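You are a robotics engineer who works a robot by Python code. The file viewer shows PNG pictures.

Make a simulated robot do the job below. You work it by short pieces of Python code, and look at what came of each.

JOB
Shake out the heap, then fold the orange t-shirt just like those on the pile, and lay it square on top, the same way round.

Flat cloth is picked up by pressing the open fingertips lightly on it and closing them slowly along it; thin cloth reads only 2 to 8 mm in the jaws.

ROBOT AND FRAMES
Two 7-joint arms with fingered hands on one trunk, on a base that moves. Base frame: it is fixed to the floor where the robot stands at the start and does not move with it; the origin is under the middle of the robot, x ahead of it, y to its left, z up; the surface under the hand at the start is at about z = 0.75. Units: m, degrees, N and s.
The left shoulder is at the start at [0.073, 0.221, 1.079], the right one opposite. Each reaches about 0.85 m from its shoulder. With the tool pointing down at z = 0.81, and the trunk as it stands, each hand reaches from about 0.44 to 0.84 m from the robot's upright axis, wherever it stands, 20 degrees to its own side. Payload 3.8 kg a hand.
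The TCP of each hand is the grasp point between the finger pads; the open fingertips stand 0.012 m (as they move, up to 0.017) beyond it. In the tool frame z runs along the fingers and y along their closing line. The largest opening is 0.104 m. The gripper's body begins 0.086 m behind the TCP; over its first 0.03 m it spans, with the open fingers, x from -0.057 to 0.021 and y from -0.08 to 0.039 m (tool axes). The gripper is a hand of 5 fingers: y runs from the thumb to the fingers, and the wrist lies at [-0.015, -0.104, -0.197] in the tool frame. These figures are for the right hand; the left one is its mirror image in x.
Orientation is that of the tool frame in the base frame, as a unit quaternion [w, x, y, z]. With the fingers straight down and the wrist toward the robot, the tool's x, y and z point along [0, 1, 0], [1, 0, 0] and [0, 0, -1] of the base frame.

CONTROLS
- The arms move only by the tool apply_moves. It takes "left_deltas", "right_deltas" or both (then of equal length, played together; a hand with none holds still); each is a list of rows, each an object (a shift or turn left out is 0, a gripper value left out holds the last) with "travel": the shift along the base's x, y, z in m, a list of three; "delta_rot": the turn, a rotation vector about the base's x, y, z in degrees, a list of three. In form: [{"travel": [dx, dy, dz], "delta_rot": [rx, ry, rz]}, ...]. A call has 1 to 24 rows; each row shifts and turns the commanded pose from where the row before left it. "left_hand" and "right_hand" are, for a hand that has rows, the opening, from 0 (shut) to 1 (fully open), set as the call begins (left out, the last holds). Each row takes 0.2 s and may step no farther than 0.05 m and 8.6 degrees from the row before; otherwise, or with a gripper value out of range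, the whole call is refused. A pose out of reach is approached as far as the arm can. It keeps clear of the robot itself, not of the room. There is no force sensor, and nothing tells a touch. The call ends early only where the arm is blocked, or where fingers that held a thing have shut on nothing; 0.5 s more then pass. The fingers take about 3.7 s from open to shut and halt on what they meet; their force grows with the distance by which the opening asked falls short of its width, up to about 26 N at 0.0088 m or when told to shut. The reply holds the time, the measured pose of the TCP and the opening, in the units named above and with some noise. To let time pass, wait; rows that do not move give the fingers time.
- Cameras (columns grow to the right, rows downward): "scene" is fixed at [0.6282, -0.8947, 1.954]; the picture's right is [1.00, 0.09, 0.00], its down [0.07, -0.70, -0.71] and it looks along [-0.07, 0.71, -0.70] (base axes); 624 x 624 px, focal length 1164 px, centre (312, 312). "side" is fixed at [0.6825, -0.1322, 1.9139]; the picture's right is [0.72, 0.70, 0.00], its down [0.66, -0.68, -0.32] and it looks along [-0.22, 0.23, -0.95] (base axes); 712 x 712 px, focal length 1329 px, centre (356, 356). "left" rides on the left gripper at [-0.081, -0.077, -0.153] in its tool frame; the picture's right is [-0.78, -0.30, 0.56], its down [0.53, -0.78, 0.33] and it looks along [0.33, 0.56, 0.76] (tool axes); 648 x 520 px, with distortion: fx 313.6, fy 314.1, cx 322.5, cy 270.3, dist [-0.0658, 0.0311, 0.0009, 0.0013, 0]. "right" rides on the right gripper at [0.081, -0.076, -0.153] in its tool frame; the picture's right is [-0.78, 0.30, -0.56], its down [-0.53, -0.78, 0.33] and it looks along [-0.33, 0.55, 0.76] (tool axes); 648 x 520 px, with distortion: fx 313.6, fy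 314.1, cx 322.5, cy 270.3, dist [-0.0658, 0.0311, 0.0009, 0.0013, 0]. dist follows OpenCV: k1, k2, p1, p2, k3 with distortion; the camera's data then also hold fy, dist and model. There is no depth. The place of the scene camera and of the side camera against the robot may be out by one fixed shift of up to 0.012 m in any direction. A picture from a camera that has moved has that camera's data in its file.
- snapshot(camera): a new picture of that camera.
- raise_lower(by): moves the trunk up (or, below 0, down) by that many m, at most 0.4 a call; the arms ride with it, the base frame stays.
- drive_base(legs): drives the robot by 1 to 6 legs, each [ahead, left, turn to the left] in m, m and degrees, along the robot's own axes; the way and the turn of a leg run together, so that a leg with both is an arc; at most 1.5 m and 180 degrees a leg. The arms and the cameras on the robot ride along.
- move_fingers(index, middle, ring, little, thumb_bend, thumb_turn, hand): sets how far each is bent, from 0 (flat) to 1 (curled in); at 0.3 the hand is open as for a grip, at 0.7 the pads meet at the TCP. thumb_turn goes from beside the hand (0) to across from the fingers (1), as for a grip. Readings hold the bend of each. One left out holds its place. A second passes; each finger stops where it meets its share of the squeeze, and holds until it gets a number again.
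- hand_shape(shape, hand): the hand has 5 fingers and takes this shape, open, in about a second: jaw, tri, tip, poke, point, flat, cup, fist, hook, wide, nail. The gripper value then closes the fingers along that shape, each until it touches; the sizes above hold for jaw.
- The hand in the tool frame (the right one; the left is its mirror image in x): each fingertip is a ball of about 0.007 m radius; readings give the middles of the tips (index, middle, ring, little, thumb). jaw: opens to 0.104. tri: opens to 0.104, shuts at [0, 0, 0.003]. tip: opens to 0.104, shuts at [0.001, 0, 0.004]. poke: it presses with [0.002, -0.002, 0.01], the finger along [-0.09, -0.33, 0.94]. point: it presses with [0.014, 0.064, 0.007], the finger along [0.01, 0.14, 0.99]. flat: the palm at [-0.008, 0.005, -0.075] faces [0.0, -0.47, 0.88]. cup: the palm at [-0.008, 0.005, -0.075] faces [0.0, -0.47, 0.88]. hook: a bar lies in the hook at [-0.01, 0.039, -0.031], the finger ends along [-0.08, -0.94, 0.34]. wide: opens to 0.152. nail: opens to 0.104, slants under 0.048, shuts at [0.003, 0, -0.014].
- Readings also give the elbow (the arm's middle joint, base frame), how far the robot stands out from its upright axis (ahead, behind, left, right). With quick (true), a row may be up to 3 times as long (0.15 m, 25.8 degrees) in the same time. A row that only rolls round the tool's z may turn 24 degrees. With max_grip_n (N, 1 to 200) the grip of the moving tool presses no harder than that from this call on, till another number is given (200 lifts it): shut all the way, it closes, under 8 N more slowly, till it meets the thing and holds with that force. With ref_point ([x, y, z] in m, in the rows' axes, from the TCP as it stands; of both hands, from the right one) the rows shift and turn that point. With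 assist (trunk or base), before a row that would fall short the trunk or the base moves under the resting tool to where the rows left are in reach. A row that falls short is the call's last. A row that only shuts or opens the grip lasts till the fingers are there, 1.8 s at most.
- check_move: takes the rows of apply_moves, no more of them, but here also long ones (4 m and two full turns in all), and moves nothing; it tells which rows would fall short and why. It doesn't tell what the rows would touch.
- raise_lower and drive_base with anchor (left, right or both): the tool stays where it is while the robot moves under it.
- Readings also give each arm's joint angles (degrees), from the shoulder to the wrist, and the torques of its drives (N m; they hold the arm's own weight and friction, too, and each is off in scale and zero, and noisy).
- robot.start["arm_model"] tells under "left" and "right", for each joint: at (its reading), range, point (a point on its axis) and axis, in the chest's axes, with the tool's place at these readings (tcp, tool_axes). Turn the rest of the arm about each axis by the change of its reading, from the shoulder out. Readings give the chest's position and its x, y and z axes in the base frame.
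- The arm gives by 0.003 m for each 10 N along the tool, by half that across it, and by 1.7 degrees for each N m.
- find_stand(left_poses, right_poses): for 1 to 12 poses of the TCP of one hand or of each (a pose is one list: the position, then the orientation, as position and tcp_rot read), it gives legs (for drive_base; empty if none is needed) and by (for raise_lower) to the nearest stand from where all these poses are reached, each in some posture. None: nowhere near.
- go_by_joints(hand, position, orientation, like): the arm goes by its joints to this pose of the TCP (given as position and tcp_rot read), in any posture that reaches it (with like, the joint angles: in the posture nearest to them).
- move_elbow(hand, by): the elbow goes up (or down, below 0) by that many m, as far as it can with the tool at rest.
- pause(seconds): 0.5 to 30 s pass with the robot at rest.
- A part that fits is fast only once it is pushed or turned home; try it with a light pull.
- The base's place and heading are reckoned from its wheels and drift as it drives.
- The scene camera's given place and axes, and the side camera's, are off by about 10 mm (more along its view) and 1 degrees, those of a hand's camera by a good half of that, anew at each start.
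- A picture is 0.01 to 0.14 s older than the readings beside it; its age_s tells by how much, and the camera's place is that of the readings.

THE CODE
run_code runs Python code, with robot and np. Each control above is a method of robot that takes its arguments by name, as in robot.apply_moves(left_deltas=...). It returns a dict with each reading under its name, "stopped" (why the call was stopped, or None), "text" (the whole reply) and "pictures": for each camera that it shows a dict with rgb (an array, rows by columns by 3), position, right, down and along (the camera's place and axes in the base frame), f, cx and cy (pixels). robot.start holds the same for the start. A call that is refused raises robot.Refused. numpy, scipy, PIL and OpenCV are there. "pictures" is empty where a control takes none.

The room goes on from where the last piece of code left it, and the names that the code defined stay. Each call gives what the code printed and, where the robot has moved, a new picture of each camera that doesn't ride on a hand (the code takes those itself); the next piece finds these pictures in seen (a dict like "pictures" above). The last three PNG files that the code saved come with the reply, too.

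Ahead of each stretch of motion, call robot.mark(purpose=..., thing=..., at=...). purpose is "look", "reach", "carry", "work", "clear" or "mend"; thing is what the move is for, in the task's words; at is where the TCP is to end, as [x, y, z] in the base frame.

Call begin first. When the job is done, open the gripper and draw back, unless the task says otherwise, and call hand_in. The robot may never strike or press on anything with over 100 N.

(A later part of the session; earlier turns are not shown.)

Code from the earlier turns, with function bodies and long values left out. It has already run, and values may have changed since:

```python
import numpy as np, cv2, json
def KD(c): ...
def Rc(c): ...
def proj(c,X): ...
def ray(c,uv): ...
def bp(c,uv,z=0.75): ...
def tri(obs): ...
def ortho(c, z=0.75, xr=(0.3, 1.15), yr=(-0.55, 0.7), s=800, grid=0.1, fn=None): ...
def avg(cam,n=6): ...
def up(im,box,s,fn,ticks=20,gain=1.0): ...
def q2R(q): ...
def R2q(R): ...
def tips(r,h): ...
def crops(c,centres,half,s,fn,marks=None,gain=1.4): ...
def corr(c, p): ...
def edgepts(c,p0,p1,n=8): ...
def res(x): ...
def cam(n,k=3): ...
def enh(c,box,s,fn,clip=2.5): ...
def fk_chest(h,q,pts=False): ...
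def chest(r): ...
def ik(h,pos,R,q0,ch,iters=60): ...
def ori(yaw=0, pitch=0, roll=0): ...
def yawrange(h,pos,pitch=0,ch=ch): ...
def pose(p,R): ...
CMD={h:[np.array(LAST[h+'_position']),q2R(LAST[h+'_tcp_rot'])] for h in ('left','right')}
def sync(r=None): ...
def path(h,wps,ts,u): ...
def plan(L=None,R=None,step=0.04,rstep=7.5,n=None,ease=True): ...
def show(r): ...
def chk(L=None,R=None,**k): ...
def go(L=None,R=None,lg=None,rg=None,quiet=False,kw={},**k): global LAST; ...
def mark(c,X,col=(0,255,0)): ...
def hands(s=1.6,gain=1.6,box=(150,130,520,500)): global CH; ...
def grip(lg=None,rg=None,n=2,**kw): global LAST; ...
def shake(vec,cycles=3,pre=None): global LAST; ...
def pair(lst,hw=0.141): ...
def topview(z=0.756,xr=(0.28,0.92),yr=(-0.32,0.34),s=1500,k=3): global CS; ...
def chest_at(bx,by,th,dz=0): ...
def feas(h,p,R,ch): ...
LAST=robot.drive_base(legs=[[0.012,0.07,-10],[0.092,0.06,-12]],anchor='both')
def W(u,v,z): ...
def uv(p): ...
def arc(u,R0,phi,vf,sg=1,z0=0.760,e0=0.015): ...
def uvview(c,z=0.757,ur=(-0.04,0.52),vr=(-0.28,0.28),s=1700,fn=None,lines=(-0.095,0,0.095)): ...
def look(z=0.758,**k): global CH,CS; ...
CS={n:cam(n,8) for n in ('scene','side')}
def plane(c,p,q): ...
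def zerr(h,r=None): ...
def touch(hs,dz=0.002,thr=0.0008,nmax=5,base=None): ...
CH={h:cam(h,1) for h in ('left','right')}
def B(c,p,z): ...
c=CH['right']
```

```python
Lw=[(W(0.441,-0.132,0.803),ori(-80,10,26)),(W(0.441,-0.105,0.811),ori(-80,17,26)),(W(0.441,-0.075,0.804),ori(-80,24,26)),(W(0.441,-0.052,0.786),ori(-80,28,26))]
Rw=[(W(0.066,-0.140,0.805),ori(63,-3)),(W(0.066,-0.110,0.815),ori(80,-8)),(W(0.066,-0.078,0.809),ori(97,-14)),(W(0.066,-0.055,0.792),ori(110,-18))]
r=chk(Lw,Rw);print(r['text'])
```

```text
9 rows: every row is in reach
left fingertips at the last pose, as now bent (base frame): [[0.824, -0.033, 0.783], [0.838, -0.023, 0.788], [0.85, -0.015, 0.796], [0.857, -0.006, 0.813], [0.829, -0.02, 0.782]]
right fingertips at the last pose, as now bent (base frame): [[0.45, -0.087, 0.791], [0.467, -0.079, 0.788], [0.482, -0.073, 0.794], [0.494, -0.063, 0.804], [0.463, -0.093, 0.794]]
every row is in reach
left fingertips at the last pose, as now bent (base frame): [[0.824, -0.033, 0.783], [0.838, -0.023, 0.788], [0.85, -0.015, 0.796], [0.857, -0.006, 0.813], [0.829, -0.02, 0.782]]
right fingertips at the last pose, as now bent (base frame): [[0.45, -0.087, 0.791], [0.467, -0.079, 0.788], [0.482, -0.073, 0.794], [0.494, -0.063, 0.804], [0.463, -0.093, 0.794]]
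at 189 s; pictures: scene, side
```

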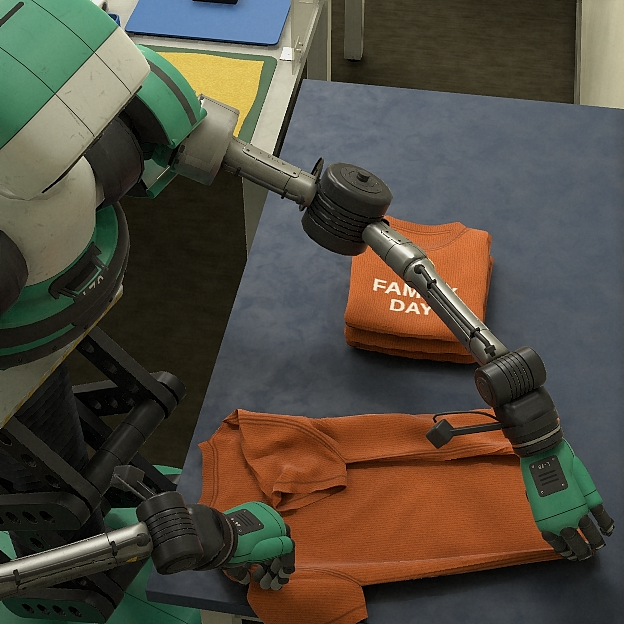

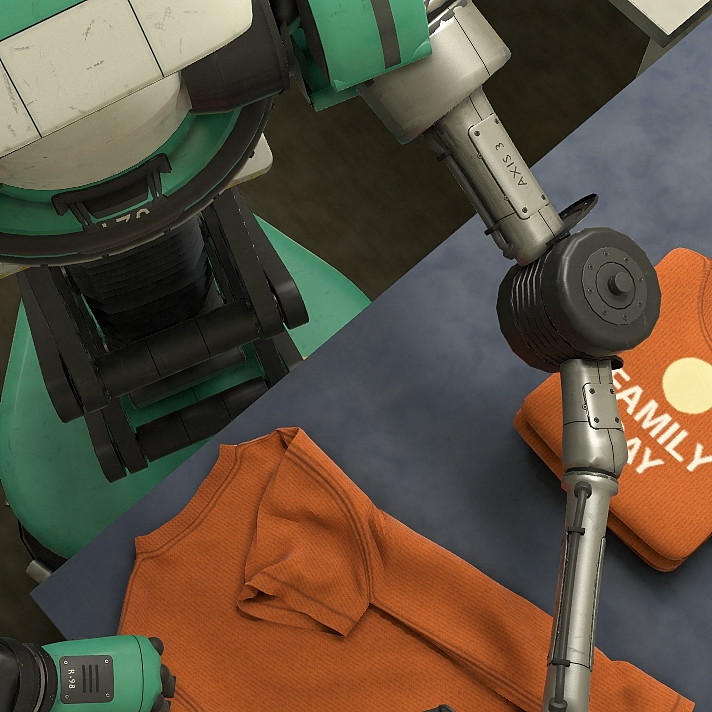

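```python
for p,Rm in Lw: print(np.round(p+Rm@[-0.081,-0.077,-0.153],3),np.round(p+Rm@[0.015,-0.104,-0.197],3))
zc=min((p+Rm@[-0.081,-0.077,-0.153])[2] for p,Rm in Lw)
assert zc>0.82
robot.mark(purpose='work',thing='orange t-shirt: fold the right side in',at=[float(x) for x in Rw[-1][0]])
go(Lw,Rw,step=0.015,rstep=6)
look(0.76)
```

```text
[ 0.685 -0.035  0.89 ] [0.744 0.017 0.966]
[0.679 0.002 0.886] [0.736 0.062 0.956]
[0.673 0.039 0.866] [0.729 0.108 0.929]
[0.669 0.066 0.84 ] [0.724 0.139 0.899]
t=191.1 stop=None
 left: [0.8262, -0.0243, 0.7865] err [-0.6 -0.6  0.5] 0.1deg gap 0.0 bend [0.68, 0.71, 0.72, 0.72, 0.7, 1.0] elbow [0.5068, 0.3828, 0.9409]
    q [61.8, 43.8, -60.1, 82.0, 77.9, -16.6, -41.2] tq [13.2, 3.16, 8.59, 3.21, 0.1, 0.93, -0.01]
 right: [0.4556, -0.0822, 0.7933] err [-1.   1.2  1.3] 0.2deg gap 0.0 bend [0.71, 0.71, 0.72, 0.72, 0.68, 1.0] elbow [0.2761, -0.3689, 1.0392]
    q [93.5, 38.5, -91.8, 115.7, 96.0, -75.4, -56.4] tq [13.6, -0.31, 7.2, 0.86, 0.34, 0.36, -0.04]
at 197 s; pictures: scene, side, a.png, b.png, c.png
```

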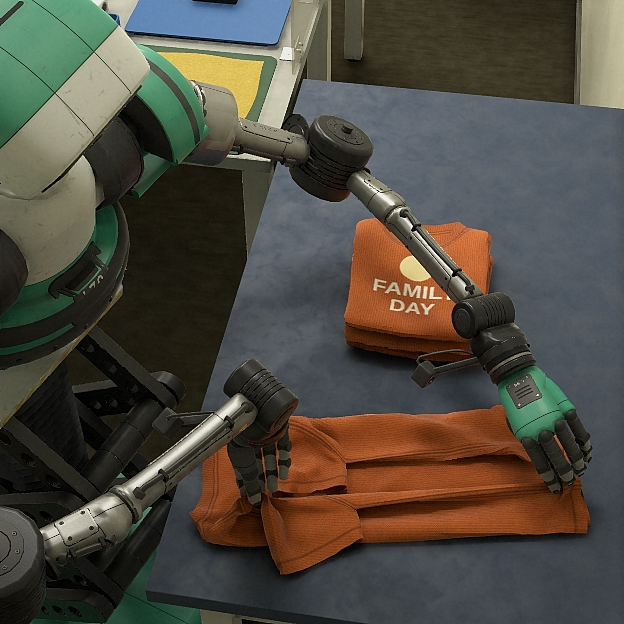

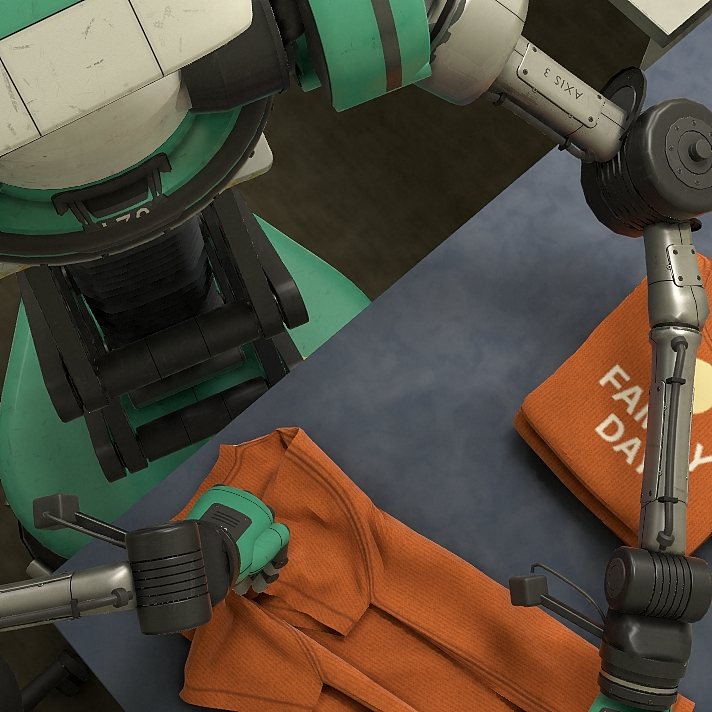

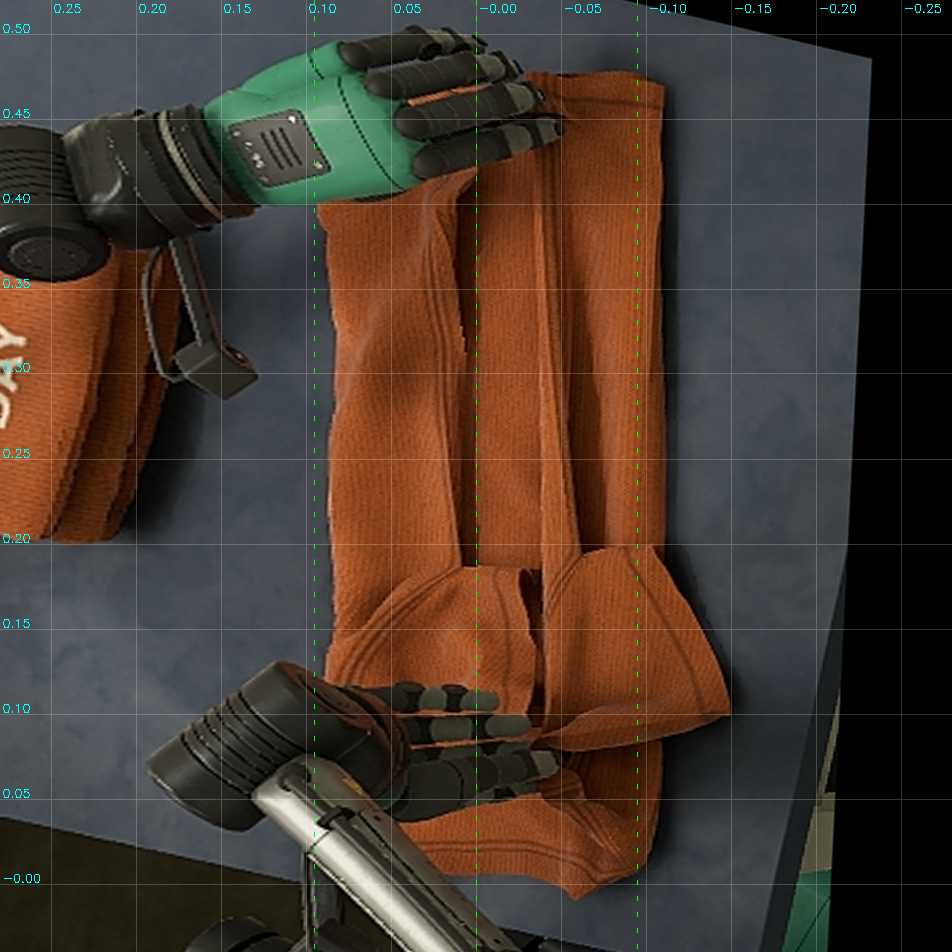

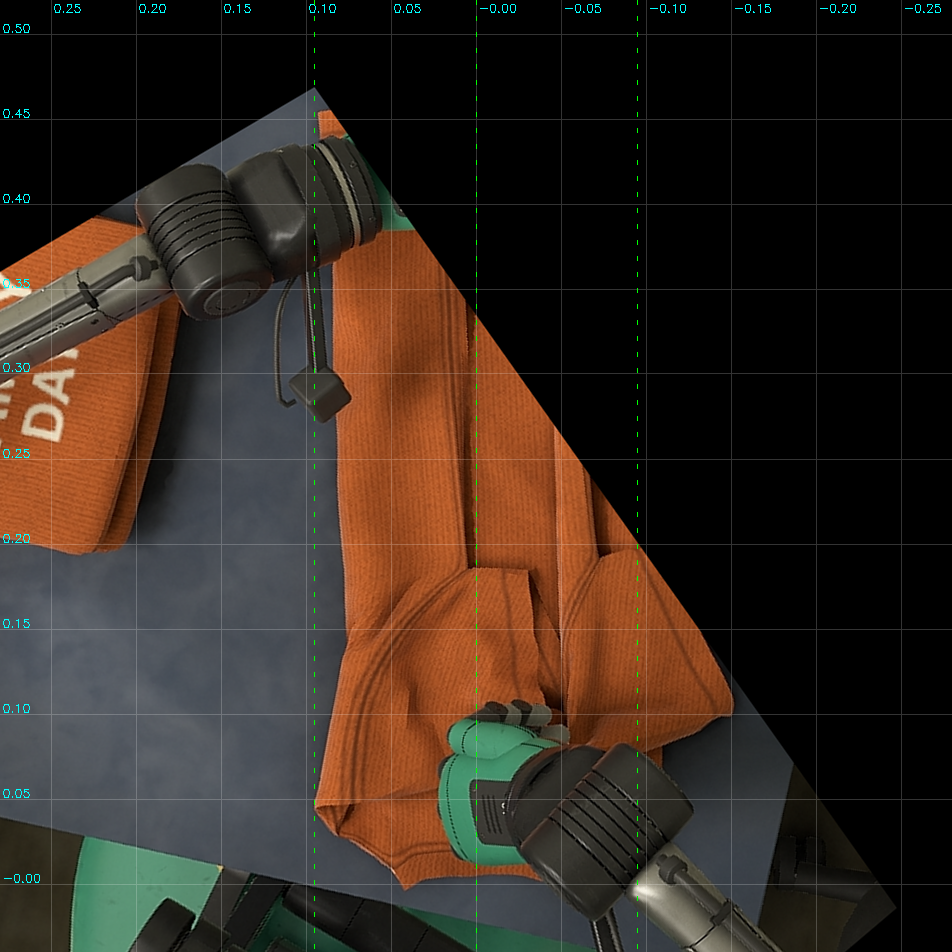

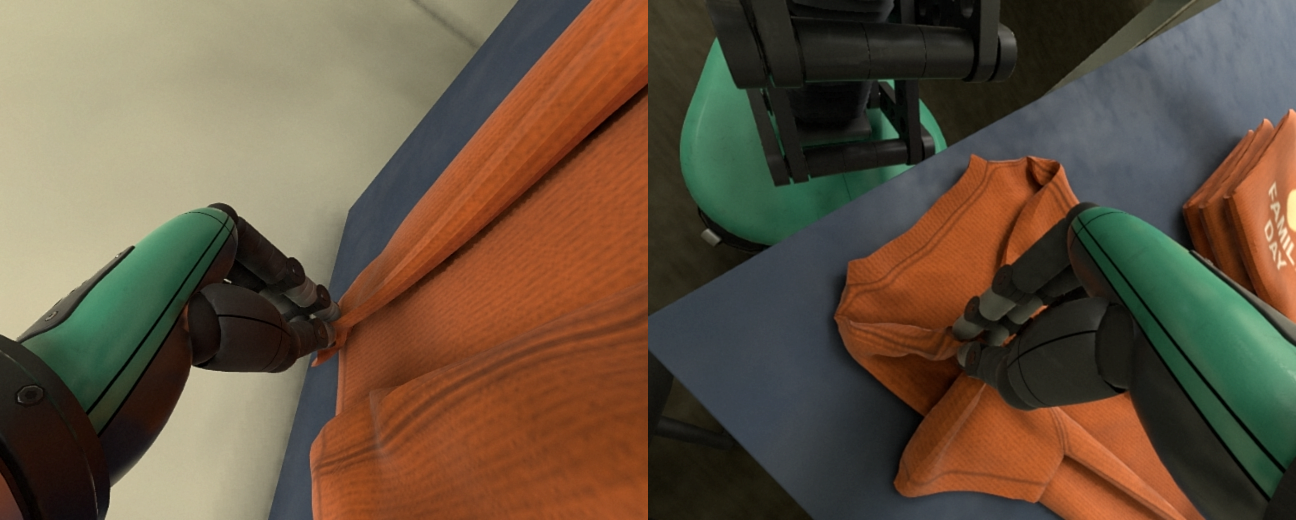

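```python
go([(W(0.441,-0.034,0.779),ori(-80,28,26))],[(W(0.066,-0.052,0.784),ori(110,-18))],n=3,quiet=True)
Lw=[(W(0.441,-0.020,0.787),ori(-80,26,26)),(W(0.438,-0.008,0.81),ori(-80,20,24)),(W(0.42,0.01,0.86),ori(-75,10,15))]
Rw=[(W(0.064,-0.042,0.794),ori(110,-17)),(W(0.064,-0.036,0.815),ori(110,-13)),(W(0.075,-0.07,0.85),ori(114,-3))]
r=chk(Lw,Rw);print(r['text'][:200]);assert 'every row is in reach' in r['text']
robot.mark(purpose='clear',thing='orange t-shirt: let go of the right side',at=[float(x) for x in Rw[-1][0]])
grip(0.22,0.22,n=3)
go(Lw,Rw,step=0.018)
look(0.76)
```

```text
4 rows: every row is in reach
left fingertips at the last pose, as now bent (base frame): [[0.791, 0.027, 0.855], [0.808, 0.035, 0.859], [0.821, 0.041, 0.867], [0.832, 0.046, 0.884], [0.797, 0.039, 0.856]]
right fingertips at the last pose, as now bent (base frame): [[0.461, -0.1, 0.848], [0.477, -0.092, 0.847], [0.492, -0.085, 0.851], [0.505, -0.077, 0.863], [0.474, -0.106, 0.849]]
every row is in reach
left fingertips at the last pose, as now bent (base frame): [[0.791, 0.027, 0.855], [0.808, 0.035, 0.859], [0.821, 0.041, 0.867], [0.832, 0.046, 0.884], [0.797, 0.039, 0.856]]
ri
t=200.2 stop=None
 left: [0.8232, -0.007, 0.7791] err [-0.9 -1.1  0.1] 0.2deg gap 0.0239 bend [0.61, 0.61, 0.61, 0.62, 0.61, 1.0] elbow [0.501, 0.3969, 0.942]
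    q [60.1, 46.4, -59.7, 83.4, 82.5, -15.6, -45.6] tq [12.27, 3.28, 8.64, 3.44, 0.07, 0.95, 0.04]
 right: [0.4547, -0.0796, 0.7852] err [-1.4  0.8  1.2] 0.2deg gap 0.023 bend [0.61, 0.61, 0.62, 0.61, 0.61, 1.0] elbow [0.2771, -0.3671, 1.035]
    q [92.7, 38.1, -92.4, 115.4, 95.0, -74.6, -56.2] tq [13.58, -0.62, 7.06, 0.44, 0.38, 0.32, -0.06]
t=202.4 stop=None
 left: [0.796, 0.0335, 0.8608] err [-0.7 -0.9  0.8] 0.3deg gap 0.0239 bend [0.61, 0.61, 0.61, 0.62, 0.61, 1.0] elbow [0.5201, 0.411, 0.9999]
    q [75.5, 52.1, -60.8, 91.9, 77.0, -48.3, -23.6] tq [13.0, 2.14, 9.44, 2.02, 0.11, 0.79, 0.0]
 right: [0.4664, -0.0959, 0.8519] err [-1.3  1.   1.9] 0.1deg gap 0.023 bend [0.61, 0.61, 0.62, 0.61, 0.61, 1.0] elbow [0.26, -0.3801, 1.042]
    q [92.8, 42.4, -82.7, 108.1, 115.4, -81.5, -72.2] tq [15.13, -1.09, 7.64, 0.27, 0.67, 0.35, -0.09]
at 202 s; pictures: scene, side, a.png, b.png, c.png
```

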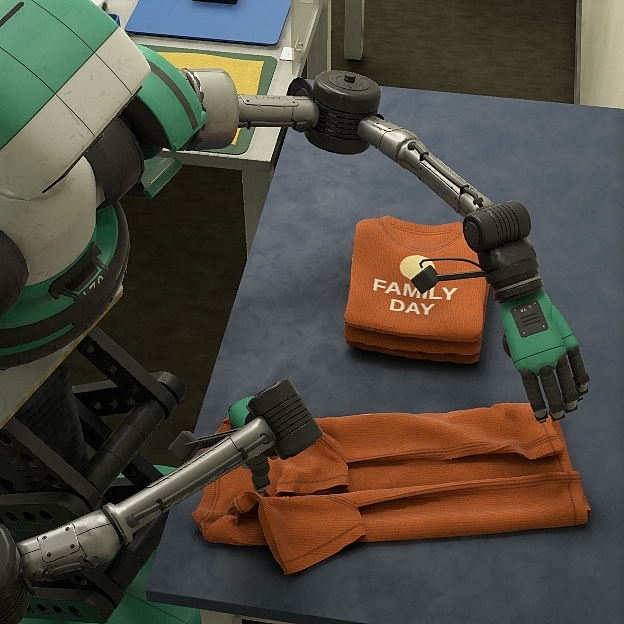

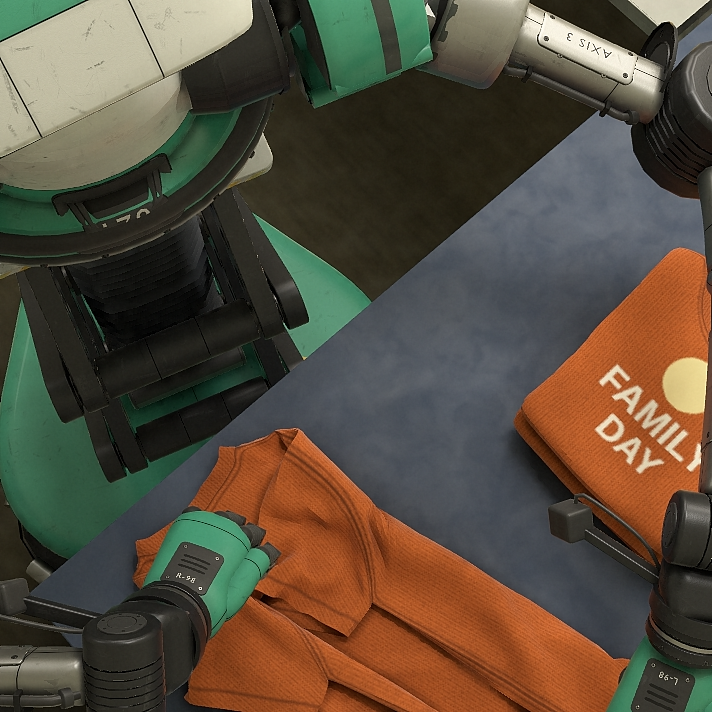

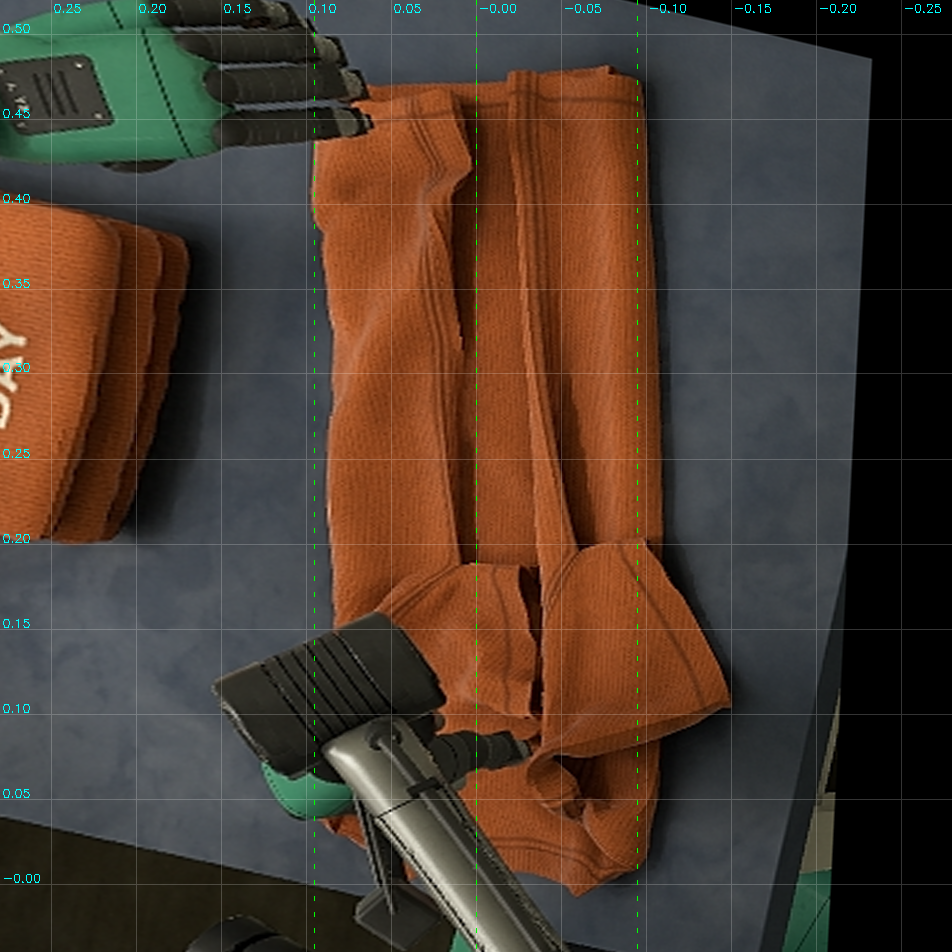

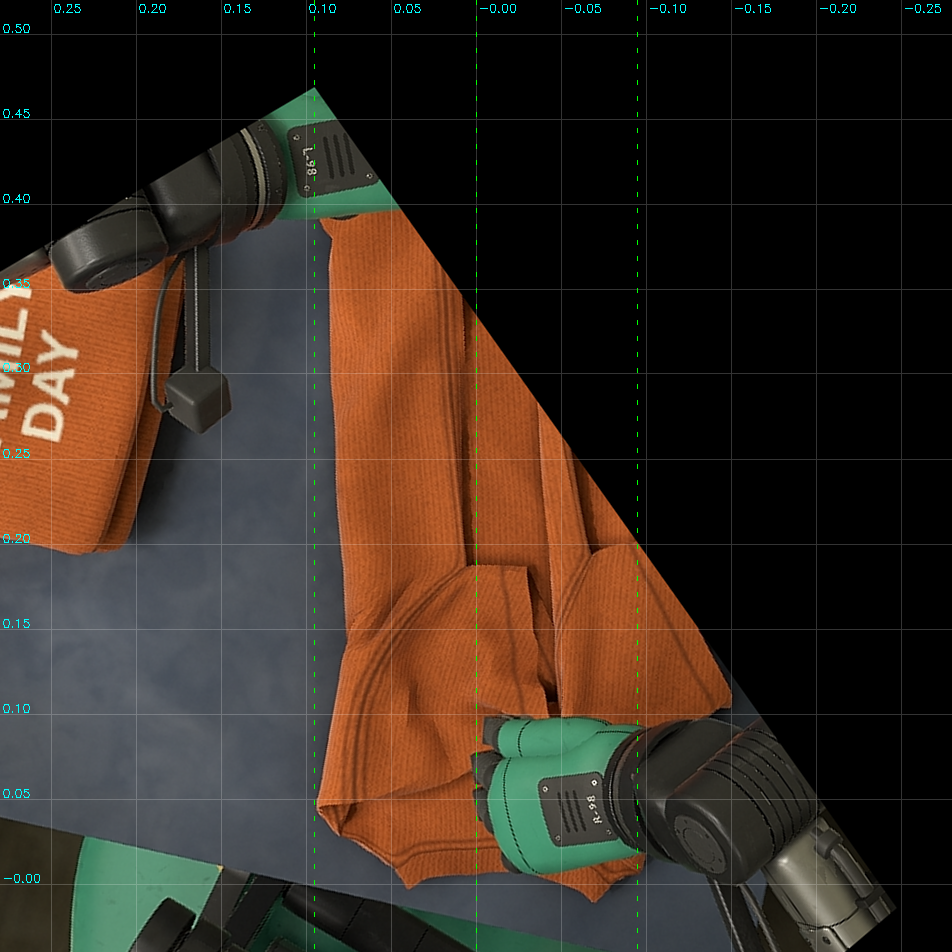

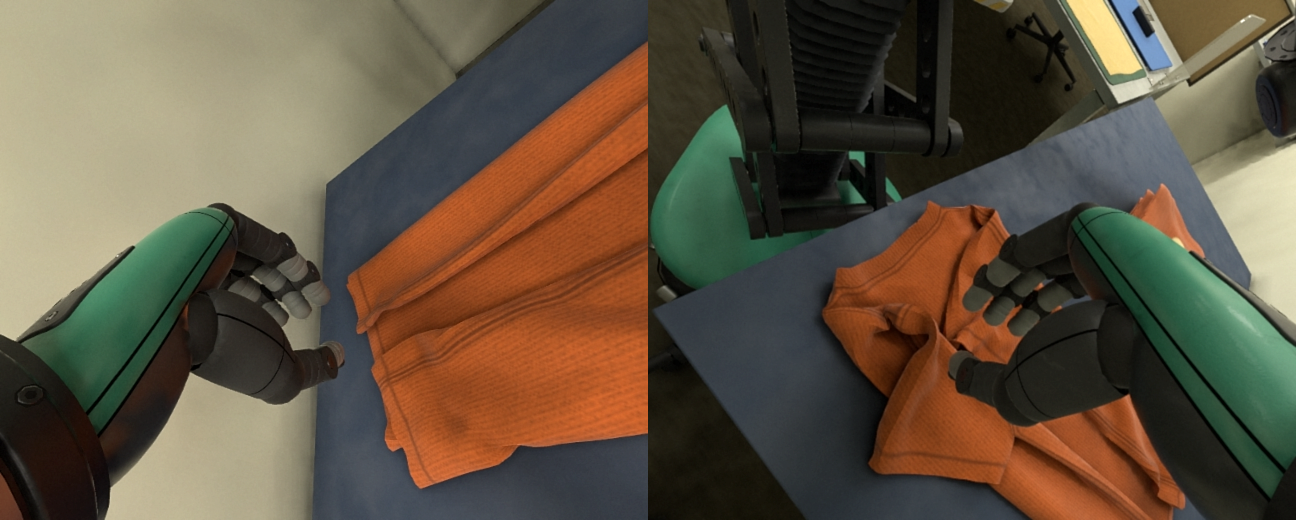

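```python
up(CH['right']['rgb'],(150,250,420,520),3.4,'a.png',gain=1.4)
for nm,c,p in (('right',CH['right'],(222,465)),('scene',CS['scene'],(286,574)),('side',CS['side'],(187,705))):
    print(nm,[uv(B(c,p,z)) for z in (0.752,0.76,0.77)])
q=tri([(CS['scene'],(286,574)),(CS['side'],(187,705))]);print(q)
print([ (j['range']) for j in robot.start['arm_model']['right']['joints']] if 'joints' in robot.start['arm_model']['right'] else robot.start['arm_model']['right'])
Rw=[(W(0.115,-0.13,0.815),ori(117,0,-6)),(W(0.126,-0.141,0.78),ori(118,0,-8)),(W(0.126,-0.141,0.76),ori(118,0,-8)),(W(0.121,-0.129,0.76),ori(118,0,-8)),
    (W(0.12,-0.10,0.82),ori(110,-3,-6)),(W(0.12,-0.04,0.85),ori(98,-10,-4)),(W(0.12,0.02,0.83),ori(88,-18,-4)),(W(0.12,0.055,0.79),ori(80,-22,-4))]
r=chk(None,Rw);print(r['text'][:600])
```

```text
right [(0.1073, -0.1475), (0.1043, -0.1476), (0.1006, -0.1478)]
scene [(0.1064, -0.1447), (0.1064, -0.1496), (0.1064, -0.1558)]
side [(0.109, -0.1532), (0.1102, -0.1531), (0.1117, -0.1529)]
(array([ 0.51335291, -0.1733476 ,  0.76353856]), [0.0022, 0.0022])
{'at': [110.98, 51.3, -70.3, 123.13, 73.65, -96.86, 67.52], 'range': [[-66.0, 170.0], [-23.0, 147.0], [-147.0, 147.0], [2.0, 144.0], [-164.0, 164.0], [-115.0, 115.0], [-172.0, 172.0]], 'point': [[0.0397, -0.1521, 0.0002], [0.0397, -0.2211, 0.0002], [0.0908, -0.2895, 0.0198], [0.2268, -0.4316, 0.0827], [0.2666, -0.345, 0.1356], [0.3011, -0.1399, 0.2162], [0.3428, -0.14, 0.1804]], 'axis': [[0.0, -1.0, 0.0], [0.3583, 0.0, -0.9336], [0.5837, -0.7804, 0.224], [-0.5829, -0.2108, 0.7847], [0.1543, 0.9195, 0.3616], [0.6014, -0.3778, 0.704], [0.7598, -0.0018, -0.6501]], 'slides': [False, False, False, False, False, False, False], 'tcp': [0.4455, -0.1255, 0.046], 'tool_axes': [[-0.0019, 1.0, -0.0049], [0.9765, 0.0029, 0.2156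], [0.2156, -0.0044, -0.9765]]}
11 rows: every row is in reach
right fingertips at the last pose, as now bent (base frame): [[0.489, 0.051, 0.78], [0.506, 0.047, 0.782], [0.522, 0.047, 0.786], [0.538, 0.051, 0.797], [0.489, 0.014, 0.796]]
every row is in reach
right fingertips at the last pose, as now bent (base frame): [[0.489, 0.051, 0.78], [0.506, 0.047, 0.782], [0.522, 0.047, 0.786], [0.538, 0.051, 0.797], [0.489, 0.014, 0.796]]
at 202 s; pictures: scene, side, a.png
```

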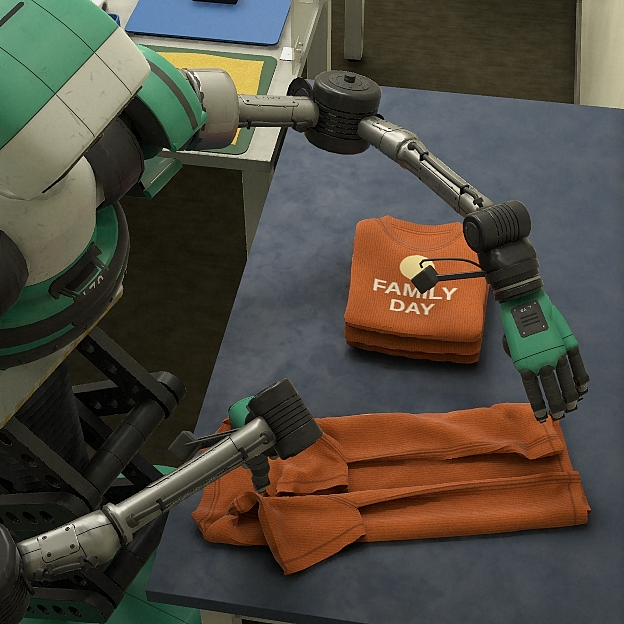

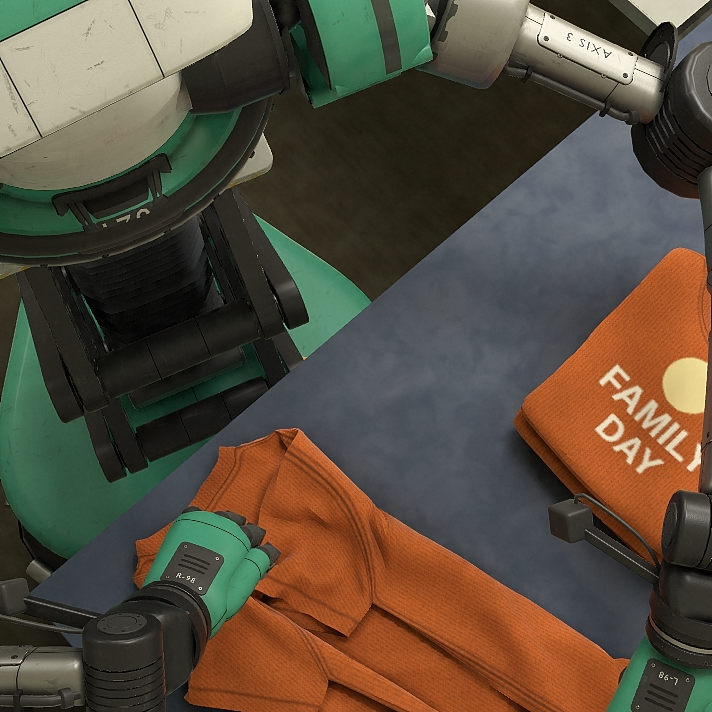

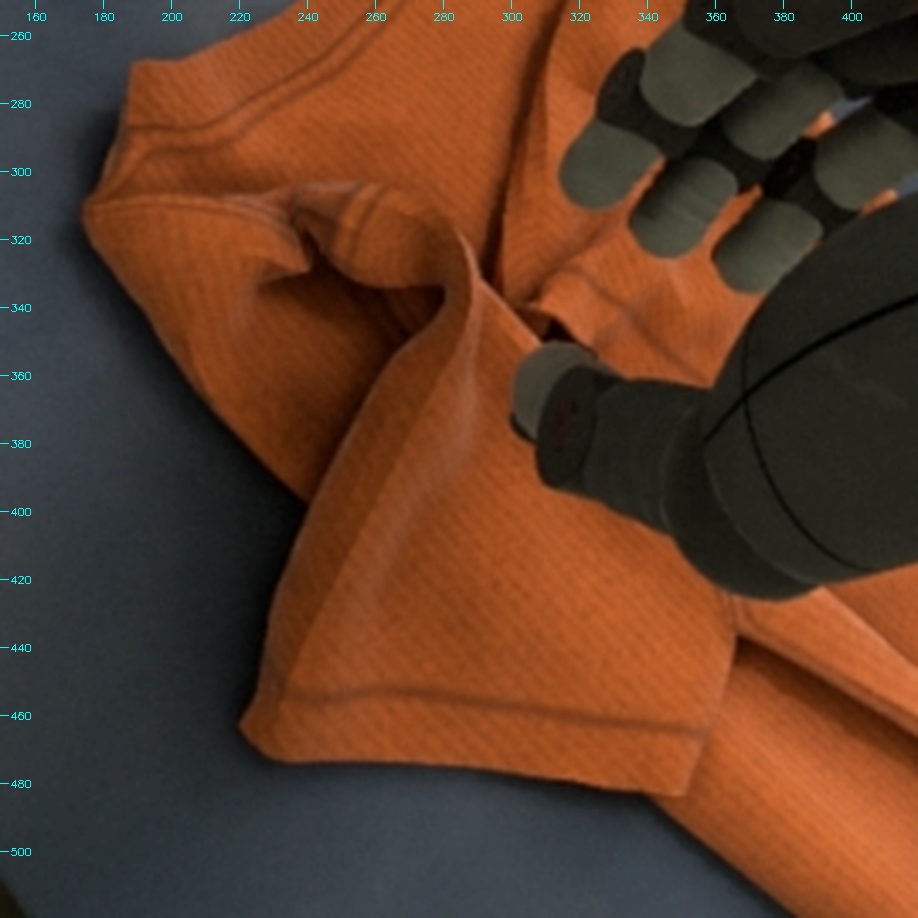

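```python
Rc=ori(118,0,-8)
robot.mark(purpose='reach',thing='right cuff of the orange t-shirt',at=[float(x) for x in W(0.126,-0.141,0.76)])
go(None,[(W(0.115,-0.128,0.82),ori(117,0,-6)),(W(0.126,-0.141,0.79),Rc),(W(0.126,-0.141,0.768),Rc)],rg=0.33,step=0.022)
CH={h:cam(h,2) for h in ('right',)};up(CH['right']['rgb'],(180,200,480,470),3.2,'a.png',gain=1.5)
print([uv(t)+(round(float(t[2]),4),) for t in tips(LAST,'right')])
```

```text
t=204.3 stop=None
 left: [0.7962, 0.0334, 0.8611] err [-0.5 -1.   1.1] 0.3deg gap 0.0239 bend [0.61, 0.61, 0.61, 0.62, 0.61, 1.0] elbow [0.5202, 0.4111, 1.001]
    q [75.5, 52.0, -60.8, 91.9, 77.0, -48.3, -23.6] tq [12.35, 2.28, 9.26, 2.31, 0.03, 0.83, 0.01]
 right: [0.5275, -0.1588, 0.7694] err [-1.4  0.5  1.4] 0.2deg gap 0.0349 bend [0.57, 0.57, 0.57, 0.57, 0.56, 1.0] elbow [0.26, -0.3722, 1.009]
    q [84.8, 40.6, -83.8, 87.9, 114.6, -80.3, -100.3] tq [16.36, 0.72, 7.51, 1.09, 0.74, 0.22, 0.02]
Traceback (most recent call last):
  File "code73", line 4, in <module>
    CH={h:cam(h,2) for h in ('right',)};up(CH['right']['rgb'],(180,200,480,470),3.2,'a.png',gain=1.5)
          ~~~^^^^^
  File "code8", line 4, in cam
    return corr(avg(n,k),CAL[n])
  File "code7", line 31, in corr
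    d=dict(c);R=Rc(c);d['position']=np.array(c['position'])+p[:3]@R
                ~~^^^
TypeError: 'numpy.ndarray' object is not callable
at 204 s; pictures: scene, side
```

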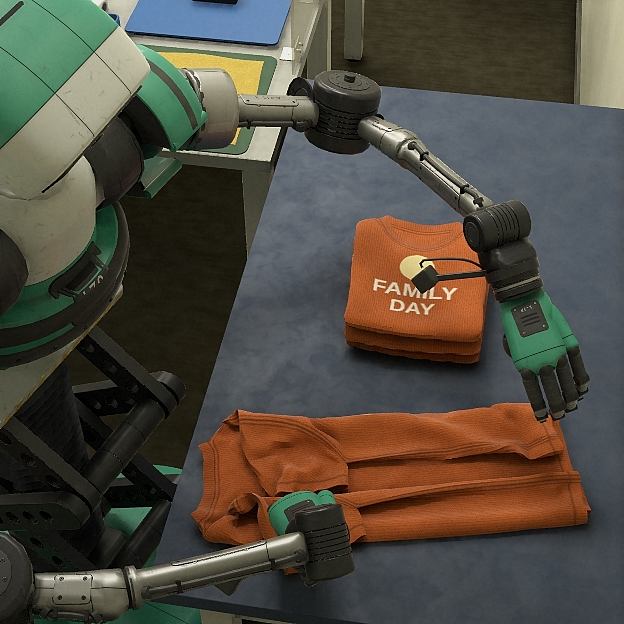

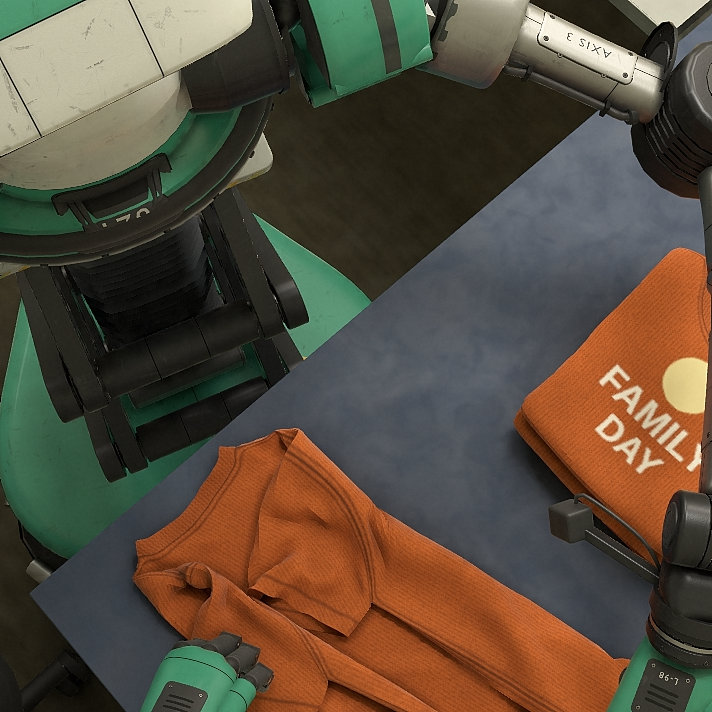

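```python
Rcuff=Rc
def Rc(c): return np.array([c['right'],c['down'],c['along']],float)
print(uv(B(CS['scene'],(286,574),0.76)))
CH={h:cam(h,2) for h in ('right',)};up(CH['right']['rgb'],(180,200,480,470),3.2,'a.png',gain=1.5)
print([uv(t)+(round(float(t[2]),4),) for t in tips(LAST,'right')])
```

```text
(0.1064, -0.1496)
[(0.1112, -0.1193, 0.7643), (0.1276, -0.114, 0.7672), (0.1425, -0.1072, 0.7729), (0.154, -0.1014, 0.787), (0.1338, -0.1638, 0.767)]
at 204 s; pictures: a.png
```

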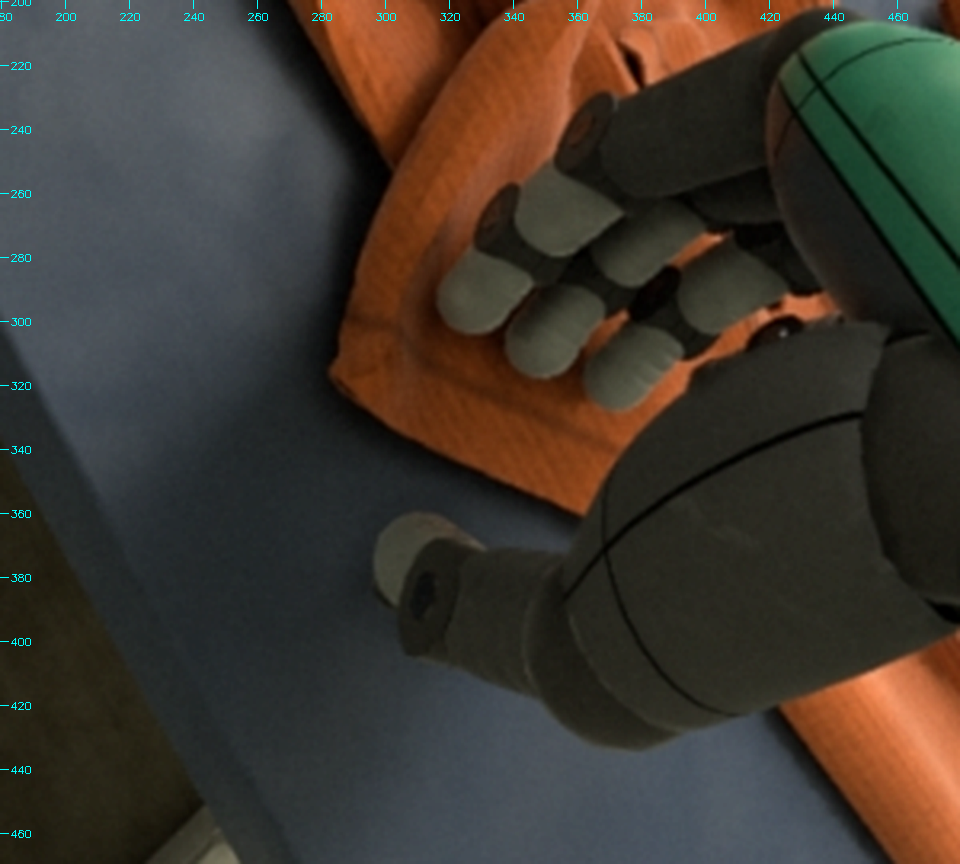

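```python
Rcuff=ori(118,4,-7)
b0={'right':zerr('right')}
go(None,[(W(0.127,-0.142,0.7635),Rcuff)],n=2,quiet=True);print(zerr('right')-b0['right'],LAST['right_joint torques'])
touch(['right'],dz=0.002,nmax=3,base=b0)
print([uv(t)+(round(float(t[2]),4),) for t in tips(LAST,'right')])
```

```text
0.000300000000000078 [15.89, 0.24, 7.49, 1.35, 0.87, 0.0, -0.02]
right 0.7615 -0.1 [16.1, 0.26, 7.1, 0.95, 0.75, 0.15, -0.08] [0.57, 0.57, 0.57, 0.57, 0.56, 1.0]
right 0.7595 1.1 [14.79, 0.42, 6.46, 1.28, 0.5, 0.05, 0.01] [0.57, 0.57, 0.57, 0.57, 0.56, 1.0]
[(0.1122, -0.12, 0.7586), (0.1288, -0.1149, 0.7612), (0.1438, -0.1084, 0.7668), (0.1559, -0.1034, 0.7807), (0.135, -0.1643, 0.7567)]
at 206 s; pictures: scene, side
```

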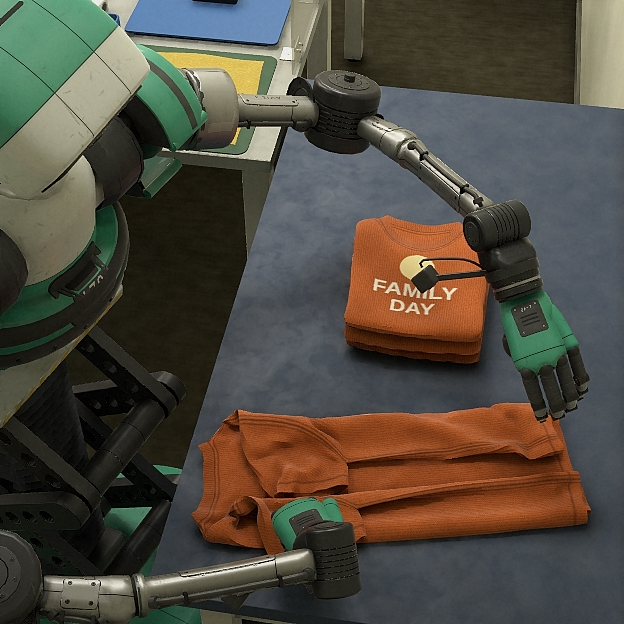

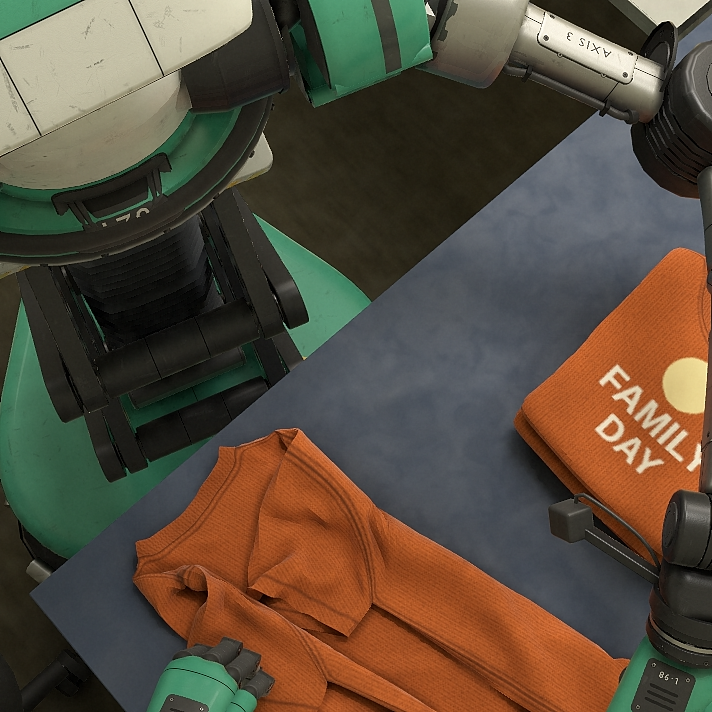

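```python
d=Rcuff[:,1].copy();d[2]=0;d/=np.linalg.norm(d)
go(None,[(CMD['right'][0]+0.009*d,ori(118,2,-7))],rg=0,n=6,ease=False,quiet=True);grip(None,0,n=2)
robot.mark(purpose='work',thing='orange t-shirt: lay the right sleeve inward',at=[float(x) for x in W(0.115,0.05,0.79)])
go(None,[(W(0.121,-0.130,0.78),ori(117,0,-7)),(W(0.118,-0.115,0.808),ori(113,-2,-6))],step=0.015)
look(0.76)
```

```text
t=208.6 stop=None
 left: [0.796, 0.0333, 0.8613] err [-0.7 -1.1  1.3] 0.4deg gap 0.0239 bend [0.61, 0.61, 0.61, 0.62, 0.61, 1.0] elbow [0.5202, 0.4111, 1.001]
    q [75.5, 52.0, -60.8, 91.9, 77.0, -48.3, -23.6] tq [12.47, 2.76, 9.29, 2.32, 0.03, 0.83, 0.03]
 right: [0.5246, -0.1516, 0.7615] err [-1.2  0.6  2. ] 0.2deg gap 0.0 bend [0.7, 0.72, 0.72, 0.72, 0.7, 1.0] elbow [0.263, -0.3681, 1.002]
    q [83.3, 39.4, -83.4, 86.4, 115.3, -80.8, -100.4] tq [14.74, -0.02, 6.18, 0.75, 0.52, -0.01, -0.11]
t=210.1 stop=None
 left: [0.796, 0.0333, 0.8615] err [-0.7 -1.1  1.5] 0.4deg gap 0.0239 bend [0.61, 0.61, 0.61, 0.62, 0.61, 1.0] elbow [0.5202, 0.4111, 1.001]
    q [75.6, 52.0, -60.7, 91.9, 77.0, -48.4, -23.6] tq [12.38, 2.85, 9.25, 2.24, -0.01, 0.85, 0.04]
 right: [0.5158, -0.1343, 0.8097] err [-1.2  0.5  1.7] 0.3deg gap 0.0 bend [0.7, 0.72, 0.72, 0.72, 0.7, 1.0] elbow [0.2559, -0.3792, 1.0258]
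    q [88.9, 42.5, -83.6, 97.2, 113.8, -78.1, -86.7] tq [15.29, -0.39, 8.1, 0.21, 0.76, 0.17, -0.07]
at 210 s; pictures: scene, side, a.png, b.png, c.png
```

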